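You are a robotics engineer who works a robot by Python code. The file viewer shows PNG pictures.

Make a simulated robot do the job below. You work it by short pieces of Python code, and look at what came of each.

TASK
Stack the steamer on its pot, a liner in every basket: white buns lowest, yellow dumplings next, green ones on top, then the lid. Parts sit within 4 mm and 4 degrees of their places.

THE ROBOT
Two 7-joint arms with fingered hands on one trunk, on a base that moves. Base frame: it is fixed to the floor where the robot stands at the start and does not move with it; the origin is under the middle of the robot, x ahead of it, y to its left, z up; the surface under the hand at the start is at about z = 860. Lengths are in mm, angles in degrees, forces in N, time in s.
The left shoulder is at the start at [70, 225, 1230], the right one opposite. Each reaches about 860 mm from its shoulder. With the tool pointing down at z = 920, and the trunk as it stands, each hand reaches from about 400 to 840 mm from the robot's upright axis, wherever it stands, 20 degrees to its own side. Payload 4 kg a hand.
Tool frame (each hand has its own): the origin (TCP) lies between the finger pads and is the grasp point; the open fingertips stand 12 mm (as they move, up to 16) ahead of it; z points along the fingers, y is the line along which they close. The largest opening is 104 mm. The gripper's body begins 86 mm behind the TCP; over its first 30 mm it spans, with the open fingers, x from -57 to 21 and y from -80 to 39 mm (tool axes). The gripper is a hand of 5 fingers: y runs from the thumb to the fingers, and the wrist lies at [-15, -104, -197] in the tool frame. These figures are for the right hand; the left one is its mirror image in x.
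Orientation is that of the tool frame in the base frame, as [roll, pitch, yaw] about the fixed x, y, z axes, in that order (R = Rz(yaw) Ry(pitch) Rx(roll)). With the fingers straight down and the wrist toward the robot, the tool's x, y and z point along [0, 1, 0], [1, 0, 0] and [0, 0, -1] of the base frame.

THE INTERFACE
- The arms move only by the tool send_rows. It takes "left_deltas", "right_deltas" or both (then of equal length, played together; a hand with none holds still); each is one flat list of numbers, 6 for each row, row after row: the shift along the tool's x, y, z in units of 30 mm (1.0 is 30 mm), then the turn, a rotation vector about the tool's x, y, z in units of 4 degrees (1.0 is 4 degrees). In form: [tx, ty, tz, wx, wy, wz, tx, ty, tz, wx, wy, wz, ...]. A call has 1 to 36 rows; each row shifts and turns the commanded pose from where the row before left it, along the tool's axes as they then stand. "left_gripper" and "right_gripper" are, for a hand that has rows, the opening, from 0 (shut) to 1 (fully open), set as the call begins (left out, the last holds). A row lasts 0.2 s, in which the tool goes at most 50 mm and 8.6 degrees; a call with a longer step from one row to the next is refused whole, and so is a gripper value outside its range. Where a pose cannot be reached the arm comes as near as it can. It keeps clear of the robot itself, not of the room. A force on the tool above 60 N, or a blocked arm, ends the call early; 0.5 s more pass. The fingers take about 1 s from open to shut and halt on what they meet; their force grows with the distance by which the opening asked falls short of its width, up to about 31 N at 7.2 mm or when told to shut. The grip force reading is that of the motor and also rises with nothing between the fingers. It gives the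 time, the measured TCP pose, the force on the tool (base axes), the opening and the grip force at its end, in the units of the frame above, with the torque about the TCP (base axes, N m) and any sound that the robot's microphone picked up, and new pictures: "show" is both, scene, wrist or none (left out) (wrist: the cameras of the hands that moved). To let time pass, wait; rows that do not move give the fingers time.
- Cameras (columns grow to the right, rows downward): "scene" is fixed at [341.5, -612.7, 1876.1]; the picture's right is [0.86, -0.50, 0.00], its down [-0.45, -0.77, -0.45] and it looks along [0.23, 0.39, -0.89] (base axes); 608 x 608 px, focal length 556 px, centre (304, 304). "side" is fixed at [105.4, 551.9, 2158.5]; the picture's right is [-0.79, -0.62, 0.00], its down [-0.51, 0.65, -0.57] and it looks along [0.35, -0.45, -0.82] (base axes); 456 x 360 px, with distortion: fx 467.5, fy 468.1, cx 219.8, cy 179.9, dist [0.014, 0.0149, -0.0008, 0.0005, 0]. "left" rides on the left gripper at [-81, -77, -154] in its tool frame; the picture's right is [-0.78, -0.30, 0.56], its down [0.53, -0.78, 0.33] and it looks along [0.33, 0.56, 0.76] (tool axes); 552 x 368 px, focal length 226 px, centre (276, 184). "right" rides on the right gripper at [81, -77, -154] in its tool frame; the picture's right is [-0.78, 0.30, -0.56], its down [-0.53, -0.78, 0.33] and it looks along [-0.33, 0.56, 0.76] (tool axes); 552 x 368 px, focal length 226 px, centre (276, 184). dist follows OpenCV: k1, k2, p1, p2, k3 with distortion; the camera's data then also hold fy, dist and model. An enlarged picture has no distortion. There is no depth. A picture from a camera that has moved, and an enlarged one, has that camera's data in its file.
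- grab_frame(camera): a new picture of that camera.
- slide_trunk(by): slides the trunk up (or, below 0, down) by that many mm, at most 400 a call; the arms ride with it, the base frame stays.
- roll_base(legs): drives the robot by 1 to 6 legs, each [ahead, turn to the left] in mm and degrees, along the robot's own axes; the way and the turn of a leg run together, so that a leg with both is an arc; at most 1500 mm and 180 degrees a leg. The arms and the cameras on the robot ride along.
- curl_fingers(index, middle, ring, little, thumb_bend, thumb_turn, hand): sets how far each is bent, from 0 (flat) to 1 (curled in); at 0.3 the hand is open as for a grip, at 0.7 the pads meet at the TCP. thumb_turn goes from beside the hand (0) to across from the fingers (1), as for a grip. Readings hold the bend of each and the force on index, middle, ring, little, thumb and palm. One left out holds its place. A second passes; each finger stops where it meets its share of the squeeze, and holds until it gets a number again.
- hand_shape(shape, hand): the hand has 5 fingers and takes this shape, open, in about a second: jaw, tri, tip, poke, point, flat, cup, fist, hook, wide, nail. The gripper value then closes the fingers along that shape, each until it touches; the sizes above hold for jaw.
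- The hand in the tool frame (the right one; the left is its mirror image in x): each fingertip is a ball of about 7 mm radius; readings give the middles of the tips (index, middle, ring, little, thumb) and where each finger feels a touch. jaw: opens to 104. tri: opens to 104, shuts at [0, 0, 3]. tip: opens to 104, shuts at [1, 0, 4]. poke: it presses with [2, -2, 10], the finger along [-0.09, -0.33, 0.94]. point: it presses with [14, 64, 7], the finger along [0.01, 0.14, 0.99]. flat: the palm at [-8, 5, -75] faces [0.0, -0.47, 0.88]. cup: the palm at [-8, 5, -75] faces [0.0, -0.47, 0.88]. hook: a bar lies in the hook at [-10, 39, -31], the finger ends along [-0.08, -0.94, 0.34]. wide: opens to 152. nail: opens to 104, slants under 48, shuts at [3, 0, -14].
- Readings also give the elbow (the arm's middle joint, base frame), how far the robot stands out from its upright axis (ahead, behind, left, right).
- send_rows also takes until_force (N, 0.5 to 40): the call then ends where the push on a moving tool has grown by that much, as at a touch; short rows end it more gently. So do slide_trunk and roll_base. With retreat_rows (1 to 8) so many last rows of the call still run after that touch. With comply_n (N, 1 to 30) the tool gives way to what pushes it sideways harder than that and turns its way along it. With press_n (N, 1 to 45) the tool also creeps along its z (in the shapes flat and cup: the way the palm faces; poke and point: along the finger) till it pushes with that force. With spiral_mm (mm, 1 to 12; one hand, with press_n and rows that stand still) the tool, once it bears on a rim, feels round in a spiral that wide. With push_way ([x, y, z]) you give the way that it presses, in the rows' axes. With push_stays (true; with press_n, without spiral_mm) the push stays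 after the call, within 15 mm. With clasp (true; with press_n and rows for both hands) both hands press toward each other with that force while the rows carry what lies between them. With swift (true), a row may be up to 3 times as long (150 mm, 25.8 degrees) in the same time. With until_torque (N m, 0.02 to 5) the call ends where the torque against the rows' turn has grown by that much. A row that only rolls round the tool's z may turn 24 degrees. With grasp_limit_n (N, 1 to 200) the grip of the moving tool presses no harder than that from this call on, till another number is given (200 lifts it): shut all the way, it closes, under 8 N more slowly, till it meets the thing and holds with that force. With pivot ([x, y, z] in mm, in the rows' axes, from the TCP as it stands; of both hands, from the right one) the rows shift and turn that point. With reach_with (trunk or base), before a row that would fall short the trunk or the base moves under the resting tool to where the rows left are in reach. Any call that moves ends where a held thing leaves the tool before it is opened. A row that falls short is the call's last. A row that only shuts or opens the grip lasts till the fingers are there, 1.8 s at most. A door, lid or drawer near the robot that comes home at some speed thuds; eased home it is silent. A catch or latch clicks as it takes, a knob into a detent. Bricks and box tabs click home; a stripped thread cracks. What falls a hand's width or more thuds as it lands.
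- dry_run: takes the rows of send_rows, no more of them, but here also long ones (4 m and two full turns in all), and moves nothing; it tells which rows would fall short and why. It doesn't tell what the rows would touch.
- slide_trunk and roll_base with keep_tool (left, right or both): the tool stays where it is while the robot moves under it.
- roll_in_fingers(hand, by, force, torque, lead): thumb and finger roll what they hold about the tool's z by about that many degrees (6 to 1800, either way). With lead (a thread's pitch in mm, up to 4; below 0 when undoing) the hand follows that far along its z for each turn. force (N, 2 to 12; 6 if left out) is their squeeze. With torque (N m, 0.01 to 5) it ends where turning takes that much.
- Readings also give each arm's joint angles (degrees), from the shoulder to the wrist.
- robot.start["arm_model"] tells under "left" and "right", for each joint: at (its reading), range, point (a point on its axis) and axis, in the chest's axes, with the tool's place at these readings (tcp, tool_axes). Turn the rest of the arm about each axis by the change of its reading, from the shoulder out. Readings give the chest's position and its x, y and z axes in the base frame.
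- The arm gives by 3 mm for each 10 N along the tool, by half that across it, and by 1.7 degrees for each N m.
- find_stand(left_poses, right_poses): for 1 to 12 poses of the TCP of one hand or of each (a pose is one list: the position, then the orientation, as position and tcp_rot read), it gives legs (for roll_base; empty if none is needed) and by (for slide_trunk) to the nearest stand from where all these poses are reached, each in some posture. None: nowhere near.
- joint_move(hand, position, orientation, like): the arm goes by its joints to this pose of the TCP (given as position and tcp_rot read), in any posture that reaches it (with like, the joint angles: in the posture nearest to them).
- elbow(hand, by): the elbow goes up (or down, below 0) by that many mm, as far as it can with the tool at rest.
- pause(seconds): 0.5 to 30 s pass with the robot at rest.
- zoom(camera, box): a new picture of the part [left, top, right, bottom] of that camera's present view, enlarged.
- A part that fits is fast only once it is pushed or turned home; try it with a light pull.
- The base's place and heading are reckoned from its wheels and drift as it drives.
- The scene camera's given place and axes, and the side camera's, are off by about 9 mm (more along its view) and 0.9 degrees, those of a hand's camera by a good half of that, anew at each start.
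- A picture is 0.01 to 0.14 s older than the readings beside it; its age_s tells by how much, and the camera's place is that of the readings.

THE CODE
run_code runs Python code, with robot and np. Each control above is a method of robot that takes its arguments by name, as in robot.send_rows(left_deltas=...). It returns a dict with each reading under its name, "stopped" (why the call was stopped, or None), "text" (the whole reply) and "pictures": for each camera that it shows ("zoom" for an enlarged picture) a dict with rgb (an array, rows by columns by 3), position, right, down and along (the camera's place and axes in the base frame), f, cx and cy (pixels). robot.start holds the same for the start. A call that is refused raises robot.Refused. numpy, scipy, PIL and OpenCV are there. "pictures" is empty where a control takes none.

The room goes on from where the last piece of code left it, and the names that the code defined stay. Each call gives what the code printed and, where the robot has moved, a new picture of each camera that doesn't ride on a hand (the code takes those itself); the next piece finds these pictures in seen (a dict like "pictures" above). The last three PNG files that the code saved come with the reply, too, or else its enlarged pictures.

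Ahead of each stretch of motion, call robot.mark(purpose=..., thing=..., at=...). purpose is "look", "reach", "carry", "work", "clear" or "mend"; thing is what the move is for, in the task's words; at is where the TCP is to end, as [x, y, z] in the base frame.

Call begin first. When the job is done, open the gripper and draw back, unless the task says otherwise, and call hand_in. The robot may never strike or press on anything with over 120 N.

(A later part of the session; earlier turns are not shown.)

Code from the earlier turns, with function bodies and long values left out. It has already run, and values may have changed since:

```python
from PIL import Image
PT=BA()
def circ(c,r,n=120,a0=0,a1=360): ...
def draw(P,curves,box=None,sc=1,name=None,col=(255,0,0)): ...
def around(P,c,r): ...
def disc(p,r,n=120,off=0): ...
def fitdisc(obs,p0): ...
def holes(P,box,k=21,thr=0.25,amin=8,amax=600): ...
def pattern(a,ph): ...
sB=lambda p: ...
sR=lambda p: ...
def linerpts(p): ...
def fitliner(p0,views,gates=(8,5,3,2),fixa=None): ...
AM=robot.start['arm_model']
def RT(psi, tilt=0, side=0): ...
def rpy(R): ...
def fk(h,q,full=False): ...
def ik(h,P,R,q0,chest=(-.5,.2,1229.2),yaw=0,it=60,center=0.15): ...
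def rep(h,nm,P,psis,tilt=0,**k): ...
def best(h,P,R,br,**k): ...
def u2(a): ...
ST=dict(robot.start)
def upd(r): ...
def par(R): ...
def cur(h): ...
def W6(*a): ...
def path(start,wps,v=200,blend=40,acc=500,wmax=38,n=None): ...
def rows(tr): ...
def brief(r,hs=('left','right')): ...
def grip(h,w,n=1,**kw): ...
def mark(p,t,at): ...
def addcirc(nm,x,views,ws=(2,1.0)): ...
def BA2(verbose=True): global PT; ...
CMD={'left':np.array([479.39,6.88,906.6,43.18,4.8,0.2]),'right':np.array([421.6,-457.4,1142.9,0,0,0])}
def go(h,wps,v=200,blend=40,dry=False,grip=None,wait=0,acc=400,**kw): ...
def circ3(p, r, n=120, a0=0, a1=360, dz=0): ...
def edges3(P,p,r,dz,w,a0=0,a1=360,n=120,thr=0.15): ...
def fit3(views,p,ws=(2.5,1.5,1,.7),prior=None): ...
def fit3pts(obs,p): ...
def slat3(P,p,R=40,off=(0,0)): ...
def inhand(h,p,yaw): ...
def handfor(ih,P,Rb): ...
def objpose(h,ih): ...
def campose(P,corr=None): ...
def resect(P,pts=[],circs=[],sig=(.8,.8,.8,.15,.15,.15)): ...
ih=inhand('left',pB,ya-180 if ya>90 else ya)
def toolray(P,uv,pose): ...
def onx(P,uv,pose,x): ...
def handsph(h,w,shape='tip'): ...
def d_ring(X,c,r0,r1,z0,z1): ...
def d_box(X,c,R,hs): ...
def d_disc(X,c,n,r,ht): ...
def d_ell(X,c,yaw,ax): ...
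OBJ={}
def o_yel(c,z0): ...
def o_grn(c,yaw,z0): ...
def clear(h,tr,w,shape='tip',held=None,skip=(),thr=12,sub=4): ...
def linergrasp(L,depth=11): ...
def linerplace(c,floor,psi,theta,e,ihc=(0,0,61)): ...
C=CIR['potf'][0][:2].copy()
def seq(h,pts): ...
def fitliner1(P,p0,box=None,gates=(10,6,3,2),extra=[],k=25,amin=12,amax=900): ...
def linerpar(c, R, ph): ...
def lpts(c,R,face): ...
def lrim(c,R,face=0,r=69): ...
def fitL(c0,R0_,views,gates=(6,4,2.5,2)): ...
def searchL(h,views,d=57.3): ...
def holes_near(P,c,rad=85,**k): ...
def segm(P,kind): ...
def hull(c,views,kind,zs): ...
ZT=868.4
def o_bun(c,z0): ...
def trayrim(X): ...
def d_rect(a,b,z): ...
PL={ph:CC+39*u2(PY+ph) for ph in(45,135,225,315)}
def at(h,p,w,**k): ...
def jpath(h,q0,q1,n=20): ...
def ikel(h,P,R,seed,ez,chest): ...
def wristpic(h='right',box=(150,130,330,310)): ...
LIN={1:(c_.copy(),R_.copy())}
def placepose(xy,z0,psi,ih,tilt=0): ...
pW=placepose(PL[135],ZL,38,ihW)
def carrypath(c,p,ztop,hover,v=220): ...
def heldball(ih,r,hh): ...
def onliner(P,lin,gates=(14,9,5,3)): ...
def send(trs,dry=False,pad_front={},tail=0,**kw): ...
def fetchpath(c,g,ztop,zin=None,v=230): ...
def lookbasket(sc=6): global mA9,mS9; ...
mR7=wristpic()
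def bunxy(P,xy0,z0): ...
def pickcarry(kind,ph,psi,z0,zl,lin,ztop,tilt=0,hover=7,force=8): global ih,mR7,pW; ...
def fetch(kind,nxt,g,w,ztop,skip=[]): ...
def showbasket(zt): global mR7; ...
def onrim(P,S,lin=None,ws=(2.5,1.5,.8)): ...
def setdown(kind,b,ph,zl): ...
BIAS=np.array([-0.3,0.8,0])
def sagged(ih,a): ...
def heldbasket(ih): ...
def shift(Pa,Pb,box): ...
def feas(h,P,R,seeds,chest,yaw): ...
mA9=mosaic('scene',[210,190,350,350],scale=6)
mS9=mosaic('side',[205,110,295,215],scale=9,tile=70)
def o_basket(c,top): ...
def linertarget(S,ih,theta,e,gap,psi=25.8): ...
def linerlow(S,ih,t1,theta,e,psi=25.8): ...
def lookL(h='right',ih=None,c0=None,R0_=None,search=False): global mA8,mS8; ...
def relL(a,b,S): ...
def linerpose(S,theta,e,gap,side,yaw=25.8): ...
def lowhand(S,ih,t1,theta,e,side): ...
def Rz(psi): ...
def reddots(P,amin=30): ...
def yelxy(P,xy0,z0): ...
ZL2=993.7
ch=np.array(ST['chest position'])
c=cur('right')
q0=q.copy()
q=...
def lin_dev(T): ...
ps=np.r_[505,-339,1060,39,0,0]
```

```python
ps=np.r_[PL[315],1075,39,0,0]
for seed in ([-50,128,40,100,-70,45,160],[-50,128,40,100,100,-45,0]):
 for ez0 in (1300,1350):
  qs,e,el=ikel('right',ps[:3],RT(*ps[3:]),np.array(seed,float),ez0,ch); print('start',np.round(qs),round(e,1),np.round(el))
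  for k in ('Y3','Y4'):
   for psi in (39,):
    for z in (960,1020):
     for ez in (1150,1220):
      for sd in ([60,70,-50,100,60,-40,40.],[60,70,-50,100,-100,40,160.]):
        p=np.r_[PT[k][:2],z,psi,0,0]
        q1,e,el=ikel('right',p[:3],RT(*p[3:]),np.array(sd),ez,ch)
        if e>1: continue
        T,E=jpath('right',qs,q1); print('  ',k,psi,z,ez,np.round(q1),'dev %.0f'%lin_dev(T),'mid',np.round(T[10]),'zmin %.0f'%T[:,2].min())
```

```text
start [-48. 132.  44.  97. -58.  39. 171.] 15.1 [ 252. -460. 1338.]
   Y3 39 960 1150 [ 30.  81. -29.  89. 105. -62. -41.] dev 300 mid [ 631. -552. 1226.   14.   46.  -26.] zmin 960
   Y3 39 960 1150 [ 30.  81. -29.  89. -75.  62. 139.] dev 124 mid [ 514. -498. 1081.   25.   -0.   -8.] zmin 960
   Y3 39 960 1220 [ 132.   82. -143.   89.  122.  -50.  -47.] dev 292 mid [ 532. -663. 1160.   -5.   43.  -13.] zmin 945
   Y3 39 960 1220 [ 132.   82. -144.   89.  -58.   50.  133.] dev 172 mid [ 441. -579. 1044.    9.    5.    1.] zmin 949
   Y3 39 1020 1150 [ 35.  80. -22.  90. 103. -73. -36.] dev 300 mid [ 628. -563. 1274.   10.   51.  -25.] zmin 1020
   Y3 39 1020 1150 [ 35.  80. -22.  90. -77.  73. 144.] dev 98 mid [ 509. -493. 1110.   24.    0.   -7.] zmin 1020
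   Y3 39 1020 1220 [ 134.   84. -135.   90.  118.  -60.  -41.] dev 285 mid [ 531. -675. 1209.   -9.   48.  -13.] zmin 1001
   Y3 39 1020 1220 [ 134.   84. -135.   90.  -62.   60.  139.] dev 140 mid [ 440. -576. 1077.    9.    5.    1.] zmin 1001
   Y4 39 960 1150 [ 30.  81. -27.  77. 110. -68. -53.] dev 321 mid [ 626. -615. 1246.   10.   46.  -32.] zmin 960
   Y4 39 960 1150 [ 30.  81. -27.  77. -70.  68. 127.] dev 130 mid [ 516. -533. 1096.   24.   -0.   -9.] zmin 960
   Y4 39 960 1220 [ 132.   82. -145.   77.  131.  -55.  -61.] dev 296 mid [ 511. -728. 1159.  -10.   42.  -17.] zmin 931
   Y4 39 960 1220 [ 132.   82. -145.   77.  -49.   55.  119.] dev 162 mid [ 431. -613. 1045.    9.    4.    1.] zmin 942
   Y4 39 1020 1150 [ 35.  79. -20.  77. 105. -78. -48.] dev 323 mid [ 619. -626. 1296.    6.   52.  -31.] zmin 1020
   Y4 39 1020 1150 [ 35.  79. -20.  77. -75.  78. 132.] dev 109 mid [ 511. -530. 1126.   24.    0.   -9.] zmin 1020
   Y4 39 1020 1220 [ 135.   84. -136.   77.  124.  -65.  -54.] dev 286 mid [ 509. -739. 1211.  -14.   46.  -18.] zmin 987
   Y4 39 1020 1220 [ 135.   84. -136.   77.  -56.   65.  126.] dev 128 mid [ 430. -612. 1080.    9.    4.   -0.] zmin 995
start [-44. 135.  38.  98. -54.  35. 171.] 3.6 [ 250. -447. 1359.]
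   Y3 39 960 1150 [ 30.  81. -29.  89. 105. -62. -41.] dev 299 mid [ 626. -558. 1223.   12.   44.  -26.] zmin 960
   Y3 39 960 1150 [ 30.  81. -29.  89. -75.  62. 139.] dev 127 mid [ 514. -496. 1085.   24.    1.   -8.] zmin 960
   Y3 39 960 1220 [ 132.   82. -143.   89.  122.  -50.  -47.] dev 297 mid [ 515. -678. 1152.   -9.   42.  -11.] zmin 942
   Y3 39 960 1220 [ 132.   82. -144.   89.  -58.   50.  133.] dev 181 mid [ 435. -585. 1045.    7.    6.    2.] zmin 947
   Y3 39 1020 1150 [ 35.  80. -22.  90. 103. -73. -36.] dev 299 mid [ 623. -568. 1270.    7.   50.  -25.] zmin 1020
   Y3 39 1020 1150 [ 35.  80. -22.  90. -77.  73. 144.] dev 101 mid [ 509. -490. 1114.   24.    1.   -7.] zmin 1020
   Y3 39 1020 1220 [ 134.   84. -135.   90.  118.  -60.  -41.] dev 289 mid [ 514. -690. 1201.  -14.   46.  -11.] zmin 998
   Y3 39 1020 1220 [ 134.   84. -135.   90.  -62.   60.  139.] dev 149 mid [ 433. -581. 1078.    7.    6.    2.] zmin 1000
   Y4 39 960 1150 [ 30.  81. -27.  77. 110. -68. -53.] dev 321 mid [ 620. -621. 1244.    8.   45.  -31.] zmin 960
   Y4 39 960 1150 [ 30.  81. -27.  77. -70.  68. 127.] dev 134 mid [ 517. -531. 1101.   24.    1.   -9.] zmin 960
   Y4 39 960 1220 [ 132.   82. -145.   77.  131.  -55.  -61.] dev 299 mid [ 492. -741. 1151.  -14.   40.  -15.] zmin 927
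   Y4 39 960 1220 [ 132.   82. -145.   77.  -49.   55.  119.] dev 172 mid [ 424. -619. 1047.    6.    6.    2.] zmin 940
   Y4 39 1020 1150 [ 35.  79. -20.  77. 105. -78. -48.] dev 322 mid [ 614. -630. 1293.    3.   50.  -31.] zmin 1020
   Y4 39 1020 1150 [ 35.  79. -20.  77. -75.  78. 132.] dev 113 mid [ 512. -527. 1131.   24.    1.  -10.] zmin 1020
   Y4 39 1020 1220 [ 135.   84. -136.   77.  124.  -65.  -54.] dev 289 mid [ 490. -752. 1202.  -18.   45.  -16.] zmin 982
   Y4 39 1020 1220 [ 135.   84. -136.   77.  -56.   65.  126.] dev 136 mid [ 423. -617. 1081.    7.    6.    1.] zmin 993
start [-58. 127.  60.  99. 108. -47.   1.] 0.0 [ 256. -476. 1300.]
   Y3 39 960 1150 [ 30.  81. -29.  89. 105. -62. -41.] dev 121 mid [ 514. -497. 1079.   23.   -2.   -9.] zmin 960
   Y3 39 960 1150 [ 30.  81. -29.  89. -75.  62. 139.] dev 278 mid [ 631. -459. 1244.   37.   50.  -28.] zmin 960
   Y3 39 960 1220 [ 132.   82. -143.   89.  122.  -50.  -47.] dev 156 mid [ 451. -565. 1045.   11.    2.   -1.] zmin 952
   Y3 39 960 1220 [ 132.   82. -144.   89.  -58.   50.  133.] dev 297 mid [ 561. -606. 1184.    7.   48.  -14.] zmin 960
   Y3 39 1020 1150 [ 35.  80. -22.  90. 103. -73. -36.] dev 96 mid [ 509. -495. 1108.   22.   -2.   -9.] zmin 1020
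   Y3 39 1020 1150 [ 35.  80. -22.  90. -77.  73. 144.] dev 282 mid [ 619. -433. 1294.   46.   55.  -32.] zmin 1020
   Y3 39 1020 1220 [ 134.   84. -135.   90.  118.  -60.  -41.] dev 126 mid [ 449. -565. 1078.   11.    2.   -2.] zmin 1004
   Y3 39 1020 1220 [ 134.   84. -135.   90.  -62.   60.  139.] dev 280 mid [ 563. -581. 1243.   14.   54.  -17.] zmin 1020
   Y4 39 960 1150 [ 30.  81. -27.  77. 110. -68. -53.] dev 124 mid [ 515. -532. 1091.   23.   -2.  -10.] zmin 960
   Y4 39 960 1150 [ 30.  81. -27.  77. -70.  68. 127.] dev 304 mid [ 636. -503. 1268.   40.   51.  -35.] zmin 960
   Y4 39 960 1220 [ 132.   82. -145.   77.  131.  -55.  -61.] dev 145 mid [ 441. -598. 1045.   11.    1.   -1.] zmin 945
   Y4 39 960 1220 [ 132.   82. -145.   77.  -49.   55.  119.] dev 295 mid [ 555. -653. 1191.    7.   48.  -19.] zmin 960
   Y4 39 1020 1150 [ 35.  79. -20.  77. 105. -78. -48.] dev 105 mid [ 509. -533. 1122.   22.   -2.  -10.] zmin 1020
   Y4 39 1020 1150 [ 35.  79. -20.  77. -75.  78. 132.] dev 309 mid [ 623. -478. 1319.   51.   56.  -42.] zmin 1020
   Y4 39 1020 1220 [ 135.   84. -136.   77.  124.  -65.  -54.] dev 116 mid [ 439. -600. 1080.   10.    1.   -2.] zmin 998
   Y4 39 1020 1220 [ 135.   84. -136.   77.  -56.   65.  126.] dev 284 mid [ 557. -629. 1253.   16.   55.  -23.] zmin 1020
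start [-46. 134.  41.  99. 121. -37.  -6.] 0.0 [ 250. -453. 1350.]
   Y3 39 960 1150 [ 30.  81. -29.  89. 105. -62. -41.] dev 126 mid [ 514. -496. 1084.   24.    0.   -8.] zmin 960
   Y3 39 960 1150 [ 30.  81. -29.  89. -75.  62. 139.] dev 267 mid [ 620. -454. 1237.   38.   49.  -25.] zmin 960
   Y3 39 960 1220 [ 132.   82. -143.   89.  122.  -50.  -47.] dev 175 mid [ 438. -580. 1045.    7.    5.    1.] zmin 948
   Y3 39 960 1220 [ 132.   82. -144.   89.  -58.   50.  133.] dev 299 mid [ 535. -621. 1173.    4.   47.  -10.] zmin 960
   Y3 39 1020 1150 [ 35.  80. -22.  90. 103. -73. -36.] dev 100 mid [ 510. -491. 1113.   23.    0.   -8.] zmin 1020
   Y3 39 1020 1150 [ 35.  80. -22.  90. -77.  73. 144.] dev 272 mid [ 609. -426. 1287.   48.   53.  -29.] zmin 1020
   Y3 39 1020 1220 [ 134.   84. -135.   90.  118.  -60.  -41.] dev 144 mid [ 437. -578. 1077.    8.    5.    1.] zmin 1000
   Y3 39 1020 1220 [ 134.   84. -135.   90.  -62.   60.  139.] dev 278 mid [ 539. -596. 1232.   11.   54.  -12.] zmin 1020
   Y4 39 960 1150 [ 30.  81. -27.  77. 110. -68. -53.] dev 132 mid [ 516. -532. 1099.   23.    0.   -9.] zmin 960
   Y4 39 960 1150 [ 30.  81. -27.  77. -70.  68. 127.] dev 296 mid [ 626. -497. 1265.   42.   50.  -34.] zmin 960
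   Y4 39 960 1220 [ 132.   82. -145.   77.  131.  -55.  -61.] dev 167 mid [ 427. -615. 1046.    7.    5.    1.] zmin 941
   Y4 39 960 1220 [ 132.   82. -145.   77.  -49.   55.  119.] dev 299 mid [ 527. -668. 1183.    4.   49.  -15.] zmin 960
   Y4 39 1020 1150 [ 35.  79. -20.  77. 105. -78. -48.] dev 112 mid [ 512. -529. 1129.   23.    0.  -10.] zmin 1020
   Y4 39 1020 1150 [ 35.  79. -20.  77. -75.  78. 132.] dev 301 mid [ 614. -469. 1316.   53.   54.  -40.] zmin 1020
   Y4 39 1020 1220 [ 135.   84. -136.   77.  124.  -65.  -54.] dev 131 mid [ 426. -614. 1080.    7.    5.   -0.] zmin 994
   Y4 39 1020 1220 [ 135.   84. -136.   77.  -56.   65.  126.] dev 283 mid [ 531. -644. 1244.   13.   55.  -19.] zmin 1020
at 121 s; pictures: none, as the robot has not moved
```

```python
def carry2(c,p,ztop,hover,tl,zt=935,side=0,v=220):
    return path(c,[c+[0,0,12,0,0,0],np.r_[c[:2],zt,c[3],tl,side],np.r_[c[:2]+(p-c)[:2]*0.12,ztop,c[3]+(p-c)[3]*.35,tl*0.6,side*.5],np.r_[p[:2],ztop,p[3:]],p+[0,0,hover+15,0,0,0],p+[0,0,hover,0,0,0]],v=[v,v,v,v,130,45],blend=[8,25,45,28,5,0],acc=420)
p=placepose(PL[135],ZL2,39,np.array([0,0,17.9]))
for tl in (12,18,24,30,36):
    tr=carry2(CMD['right'],p,1072,7,tl); print(tl,end=' '); r=send({'right':np.vstack([tr,p])},dry=True)
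# bend vector along the path for a constant elbow swivel
for tl in (18,24,30):
    tr=carry2(CMD['right'],p,1072,7,tl); q=q0.copy(); out=[]
    for t in tr[:10]:
        q,e,mg,el=ik('right',t[:3],RT(*t[3:]),q,chest=ch,yaw=0,it=40); out.append(np.round(q[[0,1,4,5,6]]).astype(int).tolist())
    print(tl,out)
```

```text
12 14 rows: right hand would fall short: row 10, 12 (row 10: joint 2, 7 at its end (1 is at the shoulder); short by 19.0 mm and 1.0 degrees; another posture of the arm reaches the last pose; with reach_with the robot looks for a place from which the rows are in reach)
18 15 rows: right hand would fall short: row 11, 15 (row 11: joint 2, 7 at its end (1 is at the shoulder); short by 21.0 mm and 1.0 degrees; another posture of the arm reaches the last pose; with reach_with the robot looks for a place from which the rows are in reach)
24 15 rows: right hand would fall short: row 11, 13 (row 11: joint 2, 7 at its end (1 is at the shoulder); short by 14.0 mm and 1.0 degrees; another posture of the arm reaches the last pose; with reach_with the robot looks for a place from which the rows are in reach)
30 16 rows: right hand would fall short: row 12, 14 (row 12: joint 2, 7 at its end (1 is at the shoulder); short by 16.0 mm and 2.0 degrees; another posture of the arm reaches the last pose; with reach_with the robot looks for a place from which the rows are in reach)
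36 17 rows: right hand would fall short: row 13, 17 (row 13: joint 2, 7 at its end (1 is at the shoulder); short by 17.0 mm and 2.0 degrees; another posture of the arm reaches the last pose; with reach_with the robot looks for a place from which the rows are in reach)
18 [[-50, 129, 1, 11, 98], [-48, 130, 3, 11, 97], [-45, 126, 5, 11, 93], [-42, 118, 6, 11, 86], [-35, 113, 8, 13, 82], [-27, 120, 9, 14, 88], [-21, 127, 8, 17, 96], [-18, 134, 3, 19, 108], [-21, 140, 0, 17, 119], [-24, 146, -4, 15, 129]]
24 [[-50, 129, 1, 11, 98], [-48, 130, 3, 11, 97], [-46, 125, 5, 11, 93], [-43, 116, 7, 11, 84], [-42, 107, 12, 13, 74], [-29, 110, 12, 14, 77], [-21, 119, 13, 15, 85], [-17, 128, 11, 18, 96], [-19, 136, 6, 16, 109], [-23, 144, 3, 14, 120]]
30 [[-50, 129, 1, 11, 98], [-48, 130, 3, 11, 97], [-46, 125, 5, 11, 93], [-45, 117, 7, 11, 84], [-44, 108, 13, 13, 72], [-43, 102, 26, 17, 55], [-26, 107, 21, 15, 66], [-19, 116, 21, 16, 75], [-16, 126, 18, 17, 88], [-19, 135, 12, 15, 102]]
at 121 s; pictures: scene, side
```

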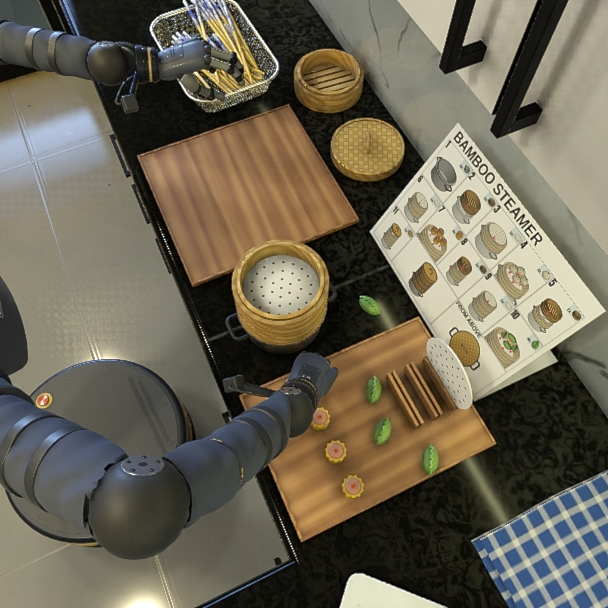

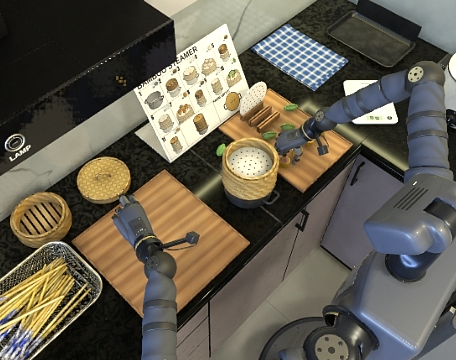

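```python
for z in (886,930,980):
  for (psi,tl,sd) in [(39,0,0),(20,0,0),(0,0,0),(60,0,0),(39,15,0),(39,0,15),(39,0,-15),(39,15,15),(20,15,0),(20,15,10),(10,25,0)]:
    q=q0.copy(); c=np.r_[512,-339,886,39,0,0]; p=np.r_[512,-339,z,psi,tl,sd]
    for s in np.linspace(0,1,8):
        t=c+(p-c)*s; q,e,mg,el=ik('right',t[:3],RT(*t[3:]),q,chest=ch,yaw=0,it=40)
    print(z,(psi,tl,sd),np.round(q),np.round(el))
```

```text
886 (39, 0, 0) [-50. 130.   6. 103.   7.  11.  93.] [ 247. -474. 1319.]
886 (20, 0, 0) [-48. 128.   8. 110.  43.  -9.  71.] [ 236. -483. 1316.]
886 (0, 0, 0) [-52. 124.  17. 115.  38. -30.  90.] [ 231. -494. 1297.]
886 (60, 0, 0) [-55. 129.  13.  93.  -4.  29.  86.] [ 253. -479. 1299.]
886 (39, 15, 0) [-53. 114.  13. 104.  31.  12.  56.] [ 191. -524. 1263.]
886 (39, 0, 15) [-56. 129.  10.  90.   9.  31. 100.] [ 257. -477. 1296.]
886 (39, 0, -15) [-49. 126.  10. 113.  26. -12.  63.] [ 231. -488. 1310.]
886 (39, 15, 15) [-58. 123.   9.  91.  33.  35.  69.] [ 235. -500. 1274.]
886 (20, 15, 0) [-54. 109.  17. 114.  -4. -14.  99.] [ 171. -535. 1246.]
886 (20, 15, 10) [-57. 106.  21. 108.  32.   1.  67.] [ 164. -539. 1234.]
886 (10, 25, 0) [-57. 110.  13. 119. -31. -34. 129.] [ 179. -532. 1242.]
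930 (39, 0, 0) [-41. 132.   2. 105.   0.  14. 103.] [ 230. -468. 1350.]
930 (20, 0, 0) [-39. 136.  -1. 112.  42.  -3.  80.] [ 233. -454. 1367.]
930 (0, 0, 0) [-43. 122.  17. 117.  52. -32.  77.] [ 206. -502. 1311.]
930 (60, 0, 0) [-47. 127.  12.  95. -12.  33.  96.] [ 232. -485. 1318.]
930 (39, 15, 0) [-40. 115.   5. 107.  14.  12.  77.] [ 175. -523. 1289.]
930 (39, 0, 15) [-48. 129.   8.  93.   2.  33. 108.] [ 238. -480. 1320.]
930 (39, 0, -15) [-38. 132.   2. 115.  31.  -8.  64.] [ 223. -469. 1356.]
930 (39, 15, 15) [-48. 120.   8.  95.  20.  33.  82.] [ 207. -509. 1290.]
930 (20, 15, 0) [-38. 109.   9. 117.  22. -13.  76.] [ 152. -536. 1267.]
930 (20, 15, 10) [-38. 111.   5. 111.  28.   2.  78.] [ 160. -531. 1278.]
930 (10, 25, 0) [-43. 103.  10. 123. -13. -29. 109.] [ 137. -545. 1238.]
980 (39, 0, 0) [-32. 134.  -1. 106.  -7.  19. 113.] [ 208. -462. 1379.]
980 (20, 0, 0) [-30. 144.  -7. 113.  27.   4. 101.] [ 220. -422. 1413.]
980 (0, 0, 0) [-35. 119.  17. 118.  65. -37.  64.] [ 180. -509. 1322.]
980 (60, 0, 0) [-39. 126.  12.  97. -18.  38. 104.] [ 211. -488. 1336.]
980 (39, 15, 0) [-28. 118.  -2. 109.   7.  15.  89.] [ 160. -515. 1324.]
980 (39, 0, 15) [-39. 129.   6.  94.  -4.  37. 116.] [ 218. -479. 1344.]
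980 (39, 0, -15) [-29. 141.  -5. 116.  21.  -1.  81.] [ 210. -435. 1407.]
980 (39, 15, 15) [-38. 119.   5.  97.  10.  35.  95.] [ 183. -513. 1310.]
980 (20, 15, 0) [-23. 115.  -2. 119.  34. -10.  72.] [ 144. -523. 1316.]
980 (20, 15, 10) [-25. 118.  -5. 113.  26.   6.  87.] [ 153. -516. 1327.]
980 (10, 25, 0) [-20.  94.   1. 127.  19. -29.  73.] [  96. -554. 1208.]
at 121 s; pictures: none, as the robot has not moved
```

```python
p=placepose(PL[135],ZL2,39,np.array([0,0,17.9])); c=CMD['right']
def carry3(c,p,ps,tl,z1=960,ztop=1075,hover=7,v=220,x2=505):
    return path(c,[c+[0,0,15,0,0,0],np.r_[c[0]-3,c[1]+2,z1,ps,tl*.7,0],np.r_[x2,-305,ztop,ps+3,tl,0],np.r_[p[:2],ztop,p[3:]],p+[0,0,hover+15,0,0,0],p+[0,0,hover,0,0,0]],v=[v,v,v,v,130,45],blend=[10,30,45,28,5,0],acc=420)
probe=np.array([np.r_[PL[135],1075,39,0,0],np.r_[PL[45],1075,80,0,0],np.r_[PL[45],1075,128,0,0],np.r_[PL[45],1012,128,0,0]])
for ps,tl in [(15,0),(5,0),(-5,0),(15,15),(5,15),(15,25),(5,25),(10,35)]:
    tr=carry3(c,p,ps,tl); print((ps,tl),end=' '); r=send({'right':np.vstack([tr,p])},dry=True)
    if 'every row' in r['text']: print('      probe',end=' '); r=send({'right':np.vstack([tr,p,probe])},dry=True)
```

```text
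(15, 0) 15 rows: every row is in reach
      probe 19 rows: right hand would fall short: row 18, 19 (row 18: joint 1, 2 at its end (1 is at the shoulder); short by 2.0 mm and 25.0 degrees; another posture of the arm reaches the last pose; with reach_with the robot looks for a place from which the rows are in reach)
(5, 0) 16 rows: every row is in reach
      probe 20 rows: right hand would fall short: row 19, 20 (row 19: joint 1, 2 at its end (1 is at the shoulder); short by 3.0 mm and 25.0 degrees; another posture of the arm reaches the last pose; with reach_with the robot looks for a place from which the rows are in reach)
(-5, 0) 18 rows: every row is in reach
      probe 22 rows: right hand would fall short: row 21, 22 (row 21: joint 1, 2 at its end (1 is at the shoulder); short by 2.0 mm and 25.0 degrees; another posture of the arm reaches the last pose; with reach_with the robot looks for a place from which the rows are in reach)
(15, 15) 15 rows: every row is in reach
      probe 19 rows: right hand would fall short: row 18, 19 (row 18: joint 1, 2 at its end (1 is at the shoulder); short by 2.0 mm and 25.0 degrees; another posture of the arm reaches the last pose; with reach_with the robot looks for a place from which the rows are in reach)
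(5, 15) 17 rows: every row is in reach
      probe 21 rows: right hand would fall short: row 20, 21 (row 20: joint 1, 2 at its end (1 is at the shoulder); short by 2.0 mm and 25.0 degrees; another posture of the arm reaches the last pose; with reach_with the robot looks for a place from which the rows are in reach)
(15, 25) 16 rows: every row is in reach
      probe 20 rows: right hand would fall short: row 19, 20 (row 19: joint 1, 2 at its end (1 is at the shoulder); short by 3.0 mm and 25.0 degrees; another posture of the arm reaches the last pose; with reach_with the robot looks for a place from which the rows are in reach)
(5, 25) 18 rows: every row is in reach
      probe 22 rows: right hand would fall short: row 21, 22 (row 21: joint 1, 2 at its end (1 is at the shoulder); short by 2.0 mm and 25.0 degrees; another posture of the arm reaches the last pose; with reach_with the robot looks for a place from which the rows are in reach)
(10, 35) 18 rows: every row is in reach
      probe 22 rows: right hand would fall short: row 21, 22 (row 21: joint 1, 2 at its end (1 is at the shoulder); short by 2.0 mm and 25.0 degrees; another posture of the arm reaches the last pose; with reach_with the robot looks for a place from which the rows are in reach)
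at 121 s; pictures: scene, side
```

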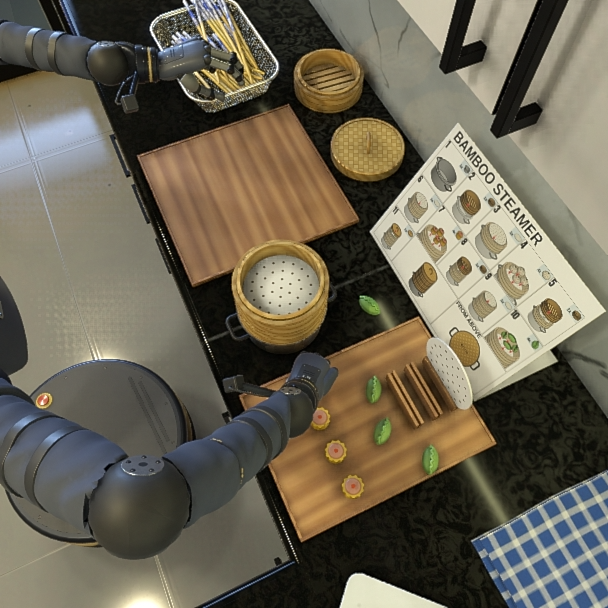

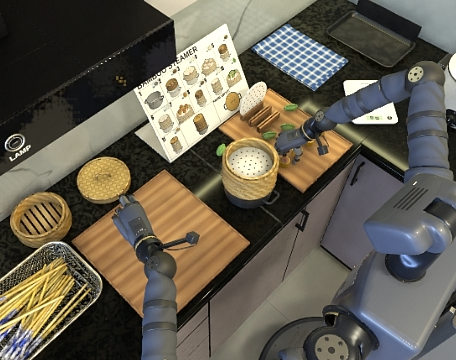

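```python
def pickcarry(kind,ph,psi,z0,zl,lin,ztop,tilt=0,hover=7,force=8,pathf=None,gripped=False):
    global ih,mR7,pW
    if not gripped: r=grip('right',0,n=2,grasp_limit_n=force); print(r.get('right_touch'))
    if min(ST['right_finger forces'][0],ST['right_finger forces'][4])<2: print('NO HOLD'); return
    P=wristpic(); c=cur('right')
    xy,rr=yelxy(P,c[:2],z0); ih=RT(*c[3:]).T@(np.r_[xy,z0]-c[:3]); print('in hand',ih,rr)
    if np.abs(ih[:2]).max()>6: print('OFF'); Image.fromarray(P['rgb']).save('a1.png'); return
    pW=placepose(PL[ph],zl,psi,ih,tilt)-np.r_[BIAS,0,0,0]
    mark('carry',kind,pW)
    tr=(pathf or carrypath)(CMD['right'],pW,ztop,hover)
    clear('right',tr,35,held=heldball(ih,19,31),thr=8,skip=['table','trayrim'])
    d=send({'right':np.vstack([tr,pW])},dry=True)
    if 'every row' not in d['text']: return
    r=send({'right':tr},tail=1)
    mR7=wristpic(box=(110,90,350,330)); dE=onliner(mR7,lin); c=cur('right'); b=c[:3]+dE+RT(*c[3:])@ih; print('base',b,'target',PL[ph],zl)
    print('dot now',yelxy(mR7,b[:2],b[2]))
    Image.fromarray(draw(mR7,[lpts(*lin,1),circ(b+[0,0,3.6],17.5,50),b+[0,0,29.8]],sc=1)).save('a1.png')
    return b
ok=[]
for ps in (30,25,20):
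    tr=carry3(CMD['right'],p,ps,0); r=send({'right':np.vstack([tr,p])},dry=True); ok.append('every row' in r['text'])
print(ok)
ps=12 if ok[2] else 5
OBJ.pop('Y1')
b=pickcarry('yellow dumpling',135,39,ZT,ZL2,LIN[2],1075,pathf=lambda c,p,zt,hv:carry3(c,p,ps,0,ztop=zt,hover=hv))
```

```text
14 rows: right hand would fall short: row 10, 14 (row 10: joint 2, 7 at its end (1 is at the shoulder); short by 28.0 mm and 1.0 degrees; another posture of the arm reaches the last pose; with reach_with the robot looks for a place from which the rows are in reach)
14 rows: right hand would fall short: row 10, 14 (row 10: joint 2, 7 at its end (1 is at the shoulder); short by 32.0 mm and 1.0 degrees; another posture of the arm reaches the last pose; with reach_with the robot looks for a place from which the rows are in reach)
14 rows: right hand would fall short: row 10, 13 (row 10: joint 2, 7 at its end (1 is at the shoulder); short by 36.0 mm and 3.0 degrees; another posture of the arm reaches the last pose; with reach_with the robot looks for a place from which the rows are in reach)
[False, False, False]
t 122.3 stopped None
  right [ 512.  -338.8  886.6   39.1    0.2   -0.1] F [0.0, 0.2, 0.7] T [-0.02, 0.01, -0.01] w 29.0 gf 8.0 ff [8.0, 0.0, 0.0, 0.0, 8.0, 0.0]
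     q [-49.7, 128.9, 7.8, 102.8, -2.6, 10.5, 102.2] elb [242.3, -478.4, 1313.7] tips [[0.6, 20.8, 4.2], [-7.7, -4.5, -54.5], [-25.1, -7.1, -62.5], [-36.3, -8.7, -68.3], [0.1, -23.5, 2.7]]
  > right joints allow a turn about the tool's z of: [130.0, -70.0]
[[0.1, 17.0, 3.5], None, None, None, [-0.3, -18.4, 2.8]]
in hand [-1.79  0.1  18.2 ] 2
clear right : S2~index 7.4@15.0/15
16 rows: every row is in reach
t 126.3 stopped None
  right [ 527.9 -155.8 1017.6   38.9    0.2    0.1] F [-0.2, 0.7, 0.4] T [0.04, 0.01, 0.01] w 29.8 gf 8.2 ff [8.1, 0.0, 0.0, 0.1, 8.1, 0.0]
     q [-47.5, 138.0, 37.9, 113.3, 96.0, -25.9, 25.0] elb [268.9, -434.7, 1356.3] tips [[0.6, 20.8, 4.2], [-8.5, -3.0, -59.3], [-25.5, -5.0, -65.6], [-37.2, -5.9, -70.4], [-0.8, -24.1, 3.0]]
  > right joints allow a turn about the tool's z of: [0.0, 0.0]
   err right [ 2.9   0.57 -1.3  -0.1   0.2   0.1 ] 16 rows
holes 8 rms 0.18 true-read [-1.31  0.51  0.61]
base [ 527.82 -156.56 1000.01] target [ 525.9 -156.9] 993.7
dot now (array([ 528.06, -156.45]), 1)
at 126 s; pictures: scene, side, a1.png
```

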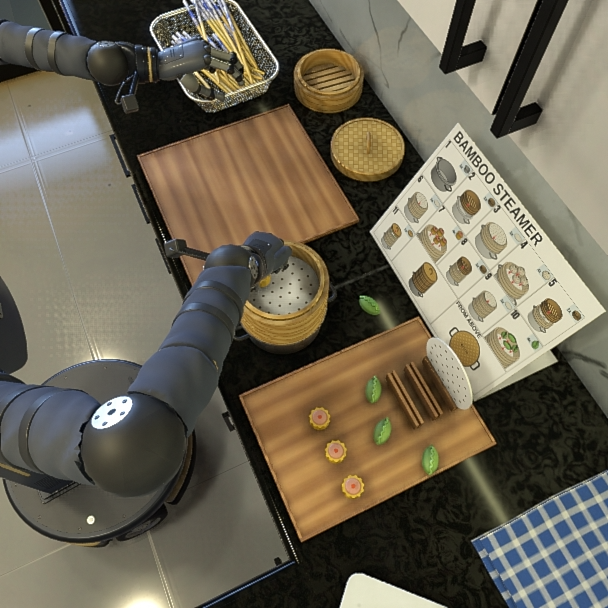

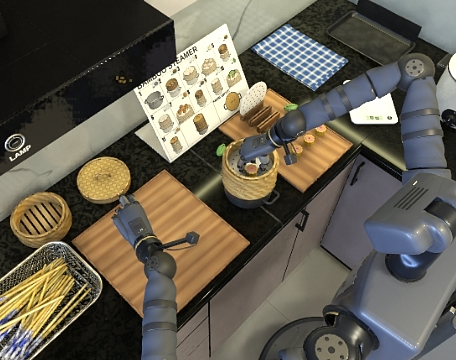

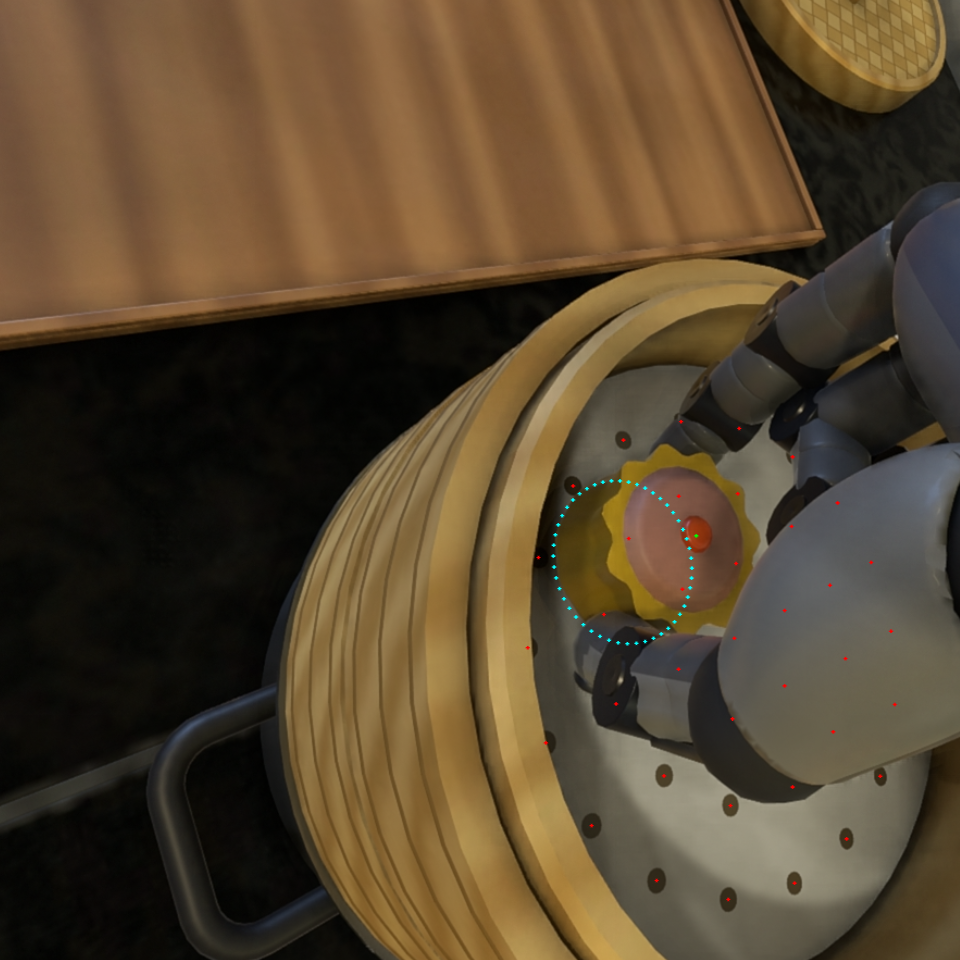

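```python
PL0={k:np.array(v).copy() for k,v in PL.items()}
off=0.45*(LIN[2][0][:2]-np.array(C[:2])); print(off)
for k in PL: PL[k]=PL0[k]+off
setdown('yellow dumpling',b,135,ZL2)
mR7=wristpic(box=(110,90,350,330)); dE=onliner(mR7,LIN[2]); c=cur('right'); b=c[:3]+dE+RT(*c[3:])@ih; print('base',b,PL[135],'dot',yelxy(mR7,b[:2],ZL2))
```

```text
[ 0.91 -0.02]
t 127.2 stopped None
  right [ 527.1 -155.4 1011.3   38.9    0.2    0.1] F [0.0, 0.0, -0.3] T [0.01, -0.04, -0.04] w 29.8 gf 8.4 ff [8.1, 0.0, 0.0, 0.0, 8.1, 0.0]
     q [-47.9, 138.3, 37.3, 113.4, 94.7, -25.0, 26.2] elb [270.1, -435.0, 1354.5] tips [[0.6, 20.8, 4.2], [-8.5, -3.0, -59.3], [-25.5, -5.0, -65.6], [-37.2, -5.9, -70.4], [-0.8, -24.1, 3.0]]
  > right joints allow a turn about the tool's z of: [0.0, 0.0]
   err right [ 1.37  0.99 -0.34 -0.1   0.2   0.1 ] 4 rows
None
holes 10 rms 0.51 true-read [-1.09  2.41  0.04]
base [ 527.24 -154.25  993.14] [ 526.81 -156.92] dot (array([ 528.28, -156.14]), 1)
at 127 s; pictures: scene, side, 1170_zoom.png, 1171_zoom.png, 1172_zoom.png
```

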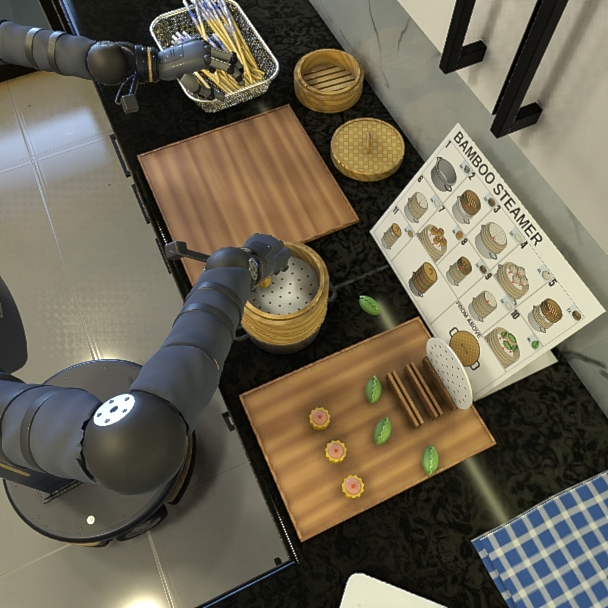

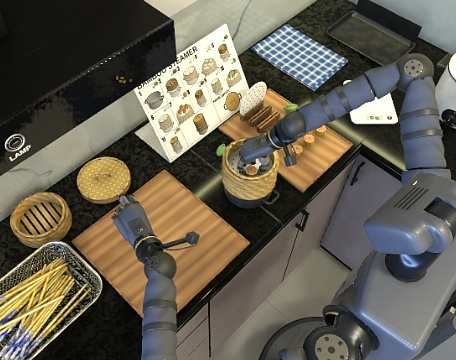

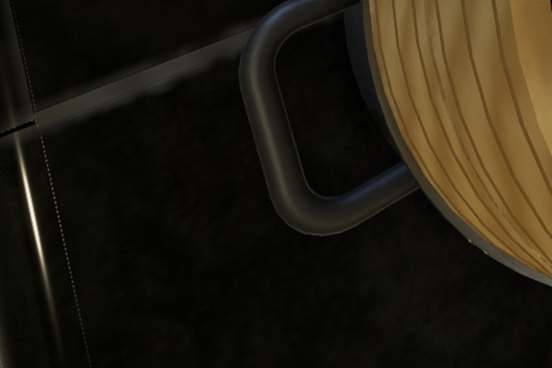

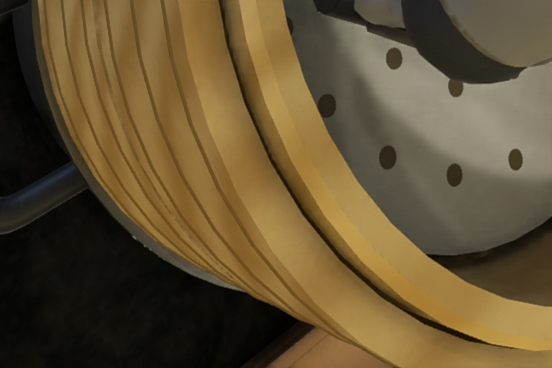

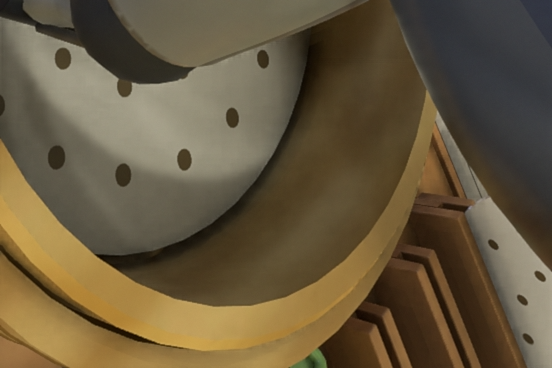

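```python
OBJ['y135']=o_yel(np.r_[PL[135]],ZL2)
t=CMD['right'].copy(); t[2]=1062
tr=path(CMD['right'],[t],140,40,420); clear('right',tr,46,thr=8)
mark('clear','yellow dumpling',t); grip('right',46); r=send({'right':tr})
qk=[k for k in ST if k.startswith('right') and 'joint' in k and 'allow' not in k][0]; qs=np.array(ST[qk]); ch=np.array(ST['chest position'])
for k in ('Y2','Y3','Y4'):
  for z in (950,):
    for ez in (1100,1150,1190):
        p=np.r_[PT[k][:2],z,39,0,0]
        q1,e,el=ikel('right',p[:3],RT(*p[3:]),np.array([60,70,-50,100,100,-60,-30.]),ez,ch)
        T,E=jpath('right',qs,q1); print(k,z,ez,np.round(q1),round(e,1),'dev %.0f'%lin_dev(T),'mid',np.round(T[10]),'zmin %.0f'%T[:,2].min()); clear('right',T,46,thr=20,skip=['table'])
lookbasket(); print(yelxy(mA9,PL[135],ZL2),yelxy(mS9,PL[135],ZL2)); Image.fromarray(mS9['rgb']).save('a1.png')
```

```text
clear right : S2~index 3.1@0.0/4; y135~index 3.6@0.0/4
t 128.8 stopped None
  right [ 527.1 -155.5 1011.4   38.9    0.2    0.1] F [-1.0, 0.5, 0.3] T [-0.03, 0.03, -0.03] w 45.5 gf 0.0 ff [0.1, 0.0, 0.0, 0.0, 0.0, 0.0]
     q [-47.8, 138.3, 37.3, 113.4, 94.7, -25.0, 26.3] elb [270.1, -435.0, 1354.5] tips [[-0.3, 30.8, 4.1], [-8.1, -4.3, -47.9], [-24.9, -7.2, -57.5], [-36.4, -8.0, -62.4], [0.3, -31.3, 3.3]]
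  > right joints allow a turn about the tool's z of: [0.0, 0.0]
t 130.1 stopped None
  right [ 528.2 -154.1 1063.2   38.9    0.2    0.1] F [-0.5, -0.1, 0.6] T [0.01, 0.01, -0.01] w 46.0 gf 0.0 ff [0.1, 0.0, 0.0, 0.0, 0.1, 0.1]
     q [-43.8, 136.4, 42.1, 111.9, 104.9, -32.6, 18.4] elb [250.8, -445.0, 1363.5] tips [[-0.3, 30.8, 4.1], [-8.1, -4.3, -47.9], [-25.3, -7.3, -55.4], [-36.4, -8.0, -62.4], [0.3, -31.3, 3.3]]
  > right joints allow a turn about the tool's z of: [70.0, -80.0]
   err right [ 2.47  2.29  1.2  -0.1   0.2   0.1 ] 4 rows
Y2 950 1100 [ 24.  71. -17.  98.  90. -66. -27.] 0.0 dev 132 mid [ 511. -443. 1075.   22.    1.   -9.] zmin 950
clear right : ok
Y2 950 1150 [ 43.  79. -44.  98.  99. -56. -28.] 0.0 dev 139 mid [ 503. -459. 1074.   19.    2.   -8.] zmin 950
clear right : ok
Y2 950 1190 [ 87.  82. -95.  98. 106. -49. -31.] 0.0 dev 164 mid [ 473. -505. 1068.   11.    4.   -5.] zmin 950
clear right : ok
Y3 950 1100 [ 18.  72.  -8.  89.  95. -71. -39.] 0.0 dev 134 mid [ 521. -465. 1091.   23.    1.  -11.] zmin 950
clear right : ok
Y3 950 1150 [ 31.  81. -32.  89. 106. -61. -41.] 0.0 dev 131 mid [ 514. -473. 1086.   21.    1.  -10.] zmin 950
clear right : ok
Y3 950 1190 [ 86.  85. -94.  89. 115. -53. -45.] 0.0 dev 159 mid [ 470. -536. 1080.   11.    3.   -7.] zmin 950
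clear right : ok
Y4 950 1100 [ 19.  71.  -5.  77.  97. -76. -51.] 0.0 dev 151 mid [ 526. -505. 1112.   21.    2.  -13.] zmin 950
clear right : ok
Y4 950 1150 [ 31.  81. -30.  77. 111. -66. -54.] 0.0 dev 141 mid [ 518. -510. 1100.   20.    0.  -11.] zmin 950
clear right : ok
Y4 950 1190 [ 86.  85. -94.  77. 122. -59. -58.] 0.0 dev 159 mid [ 465. -573. 1088.   10.    2.   -8.] zmin 950
clear right : ok
(array([ 527.8 , -156.09]), 1) (array([ 527.66, -155.77]), 1)
at 130 s; pictures: scene, side, a1.png
```

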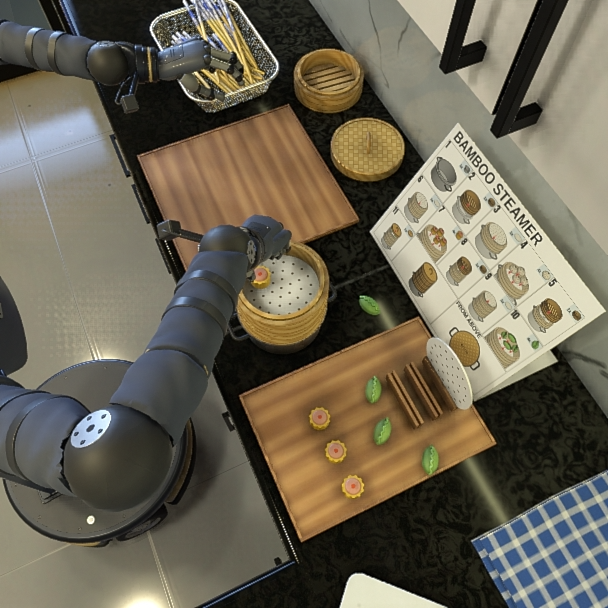

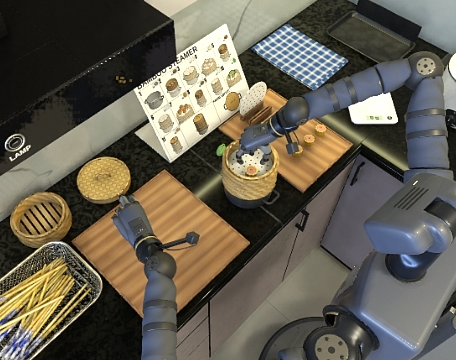

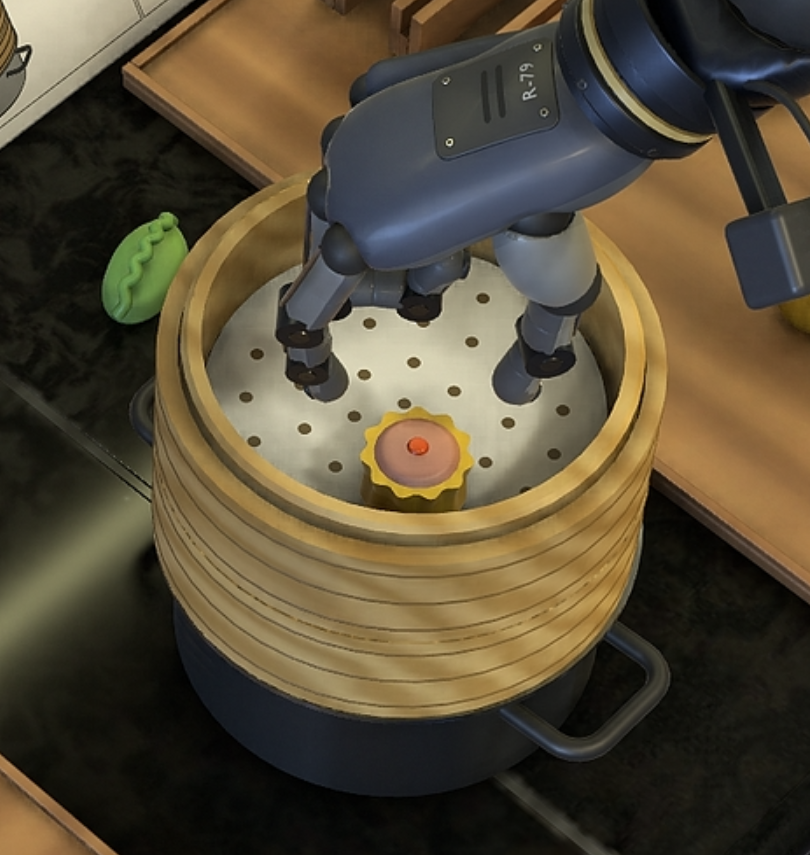

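```python
p=np.r_[PT['Y2'][:2],1010,39,0,0]
q1,e,el=ikel('right',p[:3],RT(*p[3:]),np.array([24,71,-17,98,90,-66,-27.]),1110,ch); T,E=jpath('right',qs,q1); print(np.round(q1),e,lin_dev(T)); print(np.round(T[::3])); clear('right',T,46,thr=25,skip=['table'])
g=np.r_[PT['Y2'][:2],886,39,0,0]
mark('reach','yellow dumpling',g)
r=upd(robot.joint_move(hand='right',position=p[:3].tolist(),orientation=[float(x) for x in rpy(RT(*p[3:]))],like=[float(x) for x in q1])); brief(r,['right']); print(r['text'][:200])
CMD['right']=p.copy(); print(cur('right')-p)
```

```text
[ 31.  71. -15.  99.  91. -75. -24.] 8.001152738382891e-12 102.93448686392257
[[ 527. -155. 1063.   39.    0.    0.]
 [ 544. -267. 1098.   31.    1.   -7.]
 [ 534. -361. 1115.   25.    2.  -10.]
 [ 512. -427. 1109.   21.    2.   -9.]
 [ 494. -462. 1085.   21.    1.   -7.]
 [ 487. -463. 1052.   24.    0.   -4.]
 [ 494. -436. 1023.   32.    0.   -1.]]
clear right : ok
t 133.0 stopped None
  right [ 505.8 -405.8 1009.5   39.1   -0.2   -0.1] F [-0.4, -0.1, 0.7] T [-0.01, -0.01, -0.03] w 45.7 gf 0.0 ff [0.0, 0.0, 0.1, 0.1, 0.1, 0.0]
     q [30.7, 70.5, -14.0, 99.1, 90.5, -76.3, -24.1] elb [145.6, -537.7, 1106.3] tips [[-0.3, 30.8, 4.1], [-8.1, -4.3, -47.9], [-25.3, -7.3, -55.4], [-36.4, -8.0, -62.4], [0.3, -31.3, 3.3]]
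time: 133.0
left_position: [661.0, 200.3, 1100.2]
left_tcp_rot: [137.8, 0.0, 69.9]
left_ft_force: [0.0, 0.0, 0.4]
left_ft_torque: [-0.04, -0.01, 0.03]
left_width: 40.6
left_gripper_force: 0.1
left_sha
[ 0.79 -0.9  -0.5   0.1  -0.2  -0.1 ]
at 133 s; pictures: scene, side
```

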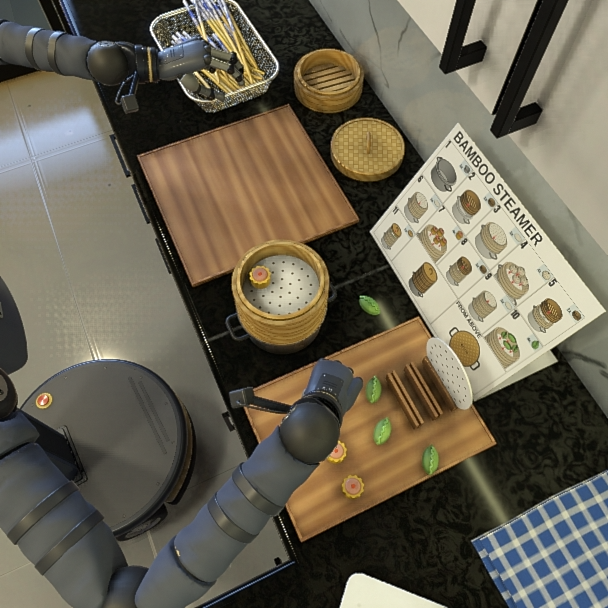

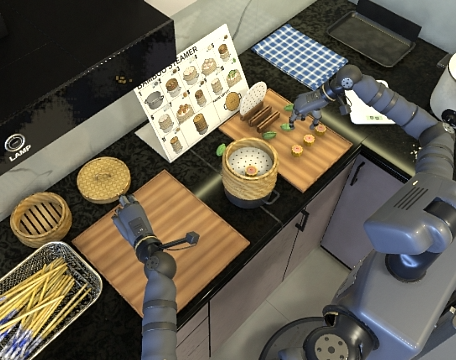

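```python
tr=path(CMD['right'],[g+[0,0,14,0,0,0],g],v=[170,45],blend=[5,0],acc=420)
r=send({'right':tr},right_gripper=50/104)
P=wristpic(); c=cur('right'); xy,n=yelxy(P,c[:2],ZT); o=RT(*c[3:]).T@(np.r_[xy,ZT]-c[:3]); print(xy,n,o)
if np.abs(o[:2]).max()<3:
    OBJ.pop('Y2'); b=pickcarry('yellow dumpling',315,39,ZT,ZL2,LIN[2],1075)
```

```text
t 134.7 stopped None
  right [ 505.2 -404.   886.1   39.    -0.1    0.1] F [0.2, 0.7, 0.5] T [0.04, -0.01, 0.02] w 48.8 gf 0.1 ff [0.0, 0.0, 0.1, 0.0, 0.0, 0.0]
     q [16.3, 67.1, -16.5, 95.8, 86.6, -60.8, -31.6] elb [124.0, -532.3, 1072.7] tips [[0.4, 31.6, 3.7], [-8.1, -4.3, -47.9], [-25.3, -7.3, -55.4], [-36.4, -8.0, -62.4], [0.2, -32.5, 2.8]]
  > right joints allow a turn about the tool's z of: [180.0, -150.0]
   err right [ 0.19  0.9   0.1   0.   -0.1   0.1 ] 7 rows
[ 506.7  -405.83] 2 [-2.4   0.05 17.7 ]
t 136.4 stopped None
  right [ 505.  -404.   886.4   39.    -0.1    0.1] F [0.2, -0.1, 0.0] T [0.01, 0.01, -0.02] w 30.4 gf 7.8 ff [7.1, 0.0, 0.0, 0.0, 7.1, 0.0]
     q [16.3, 67.2, -16.5, 95.9, 86.6, -60.8, -31.5] elb [124.0, -532.3, 1072.7] tips [[-0.7, 21.9, 4.2], [-7.6, -4.3, -53.8], [-25.3, -6.8, -61.5], [-35.5, -7.8, -67.2], [0.0, -23.2, 2.8]]
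  > right joints allow a turn about the tool's z of: [180.0, -150.0]
[[0.0, 17.6, 3.6], None, None, None, [0.4, -17.7, 2.9]]
in hand [-2.77 -0.02 18.  ] 2
clear right : ok
14 rows: every row is in reach
t 139.5 stopped None
  right [ 574.4 -214.1 1018.4   39.    -0.1    0.1] F [0.6, -0.4, -0.6] T [0.0, -0.02, 0.0] w 29.5 gf 7.7 ff [7.2, 0.0, 0.0, 0.0, 7.2, 0.0]
     q [54.1, 43.7, -34.6, 101.0, 67.6, -83.8, -0.5] elb [275.5, -445.0, 1063.0] tips [[-0.7, 21.9, 4.2], [-7.8, -1.9, -59.5], [-24.7, -5.4, -65.5], [-37.1, -6.2, -69.9], [1.0, -23.1, 2.9]]
  > right joints allow a turn about the tool's z of: [180.0, -160.0]
   err right [-1.95  0.5  -0.3   0.   -0.1   0.1 ] 14 rows
holes 22 rms 0.24 true-read [-0.87  0.72 -0.42]
base [ 575.21 -215.54  999.98] target [ 577.78 -215.96] 993.7
dot now (array([ 575.75, -213.81]), 2)
at 139 s; pictures: scene, side, a1.png
```

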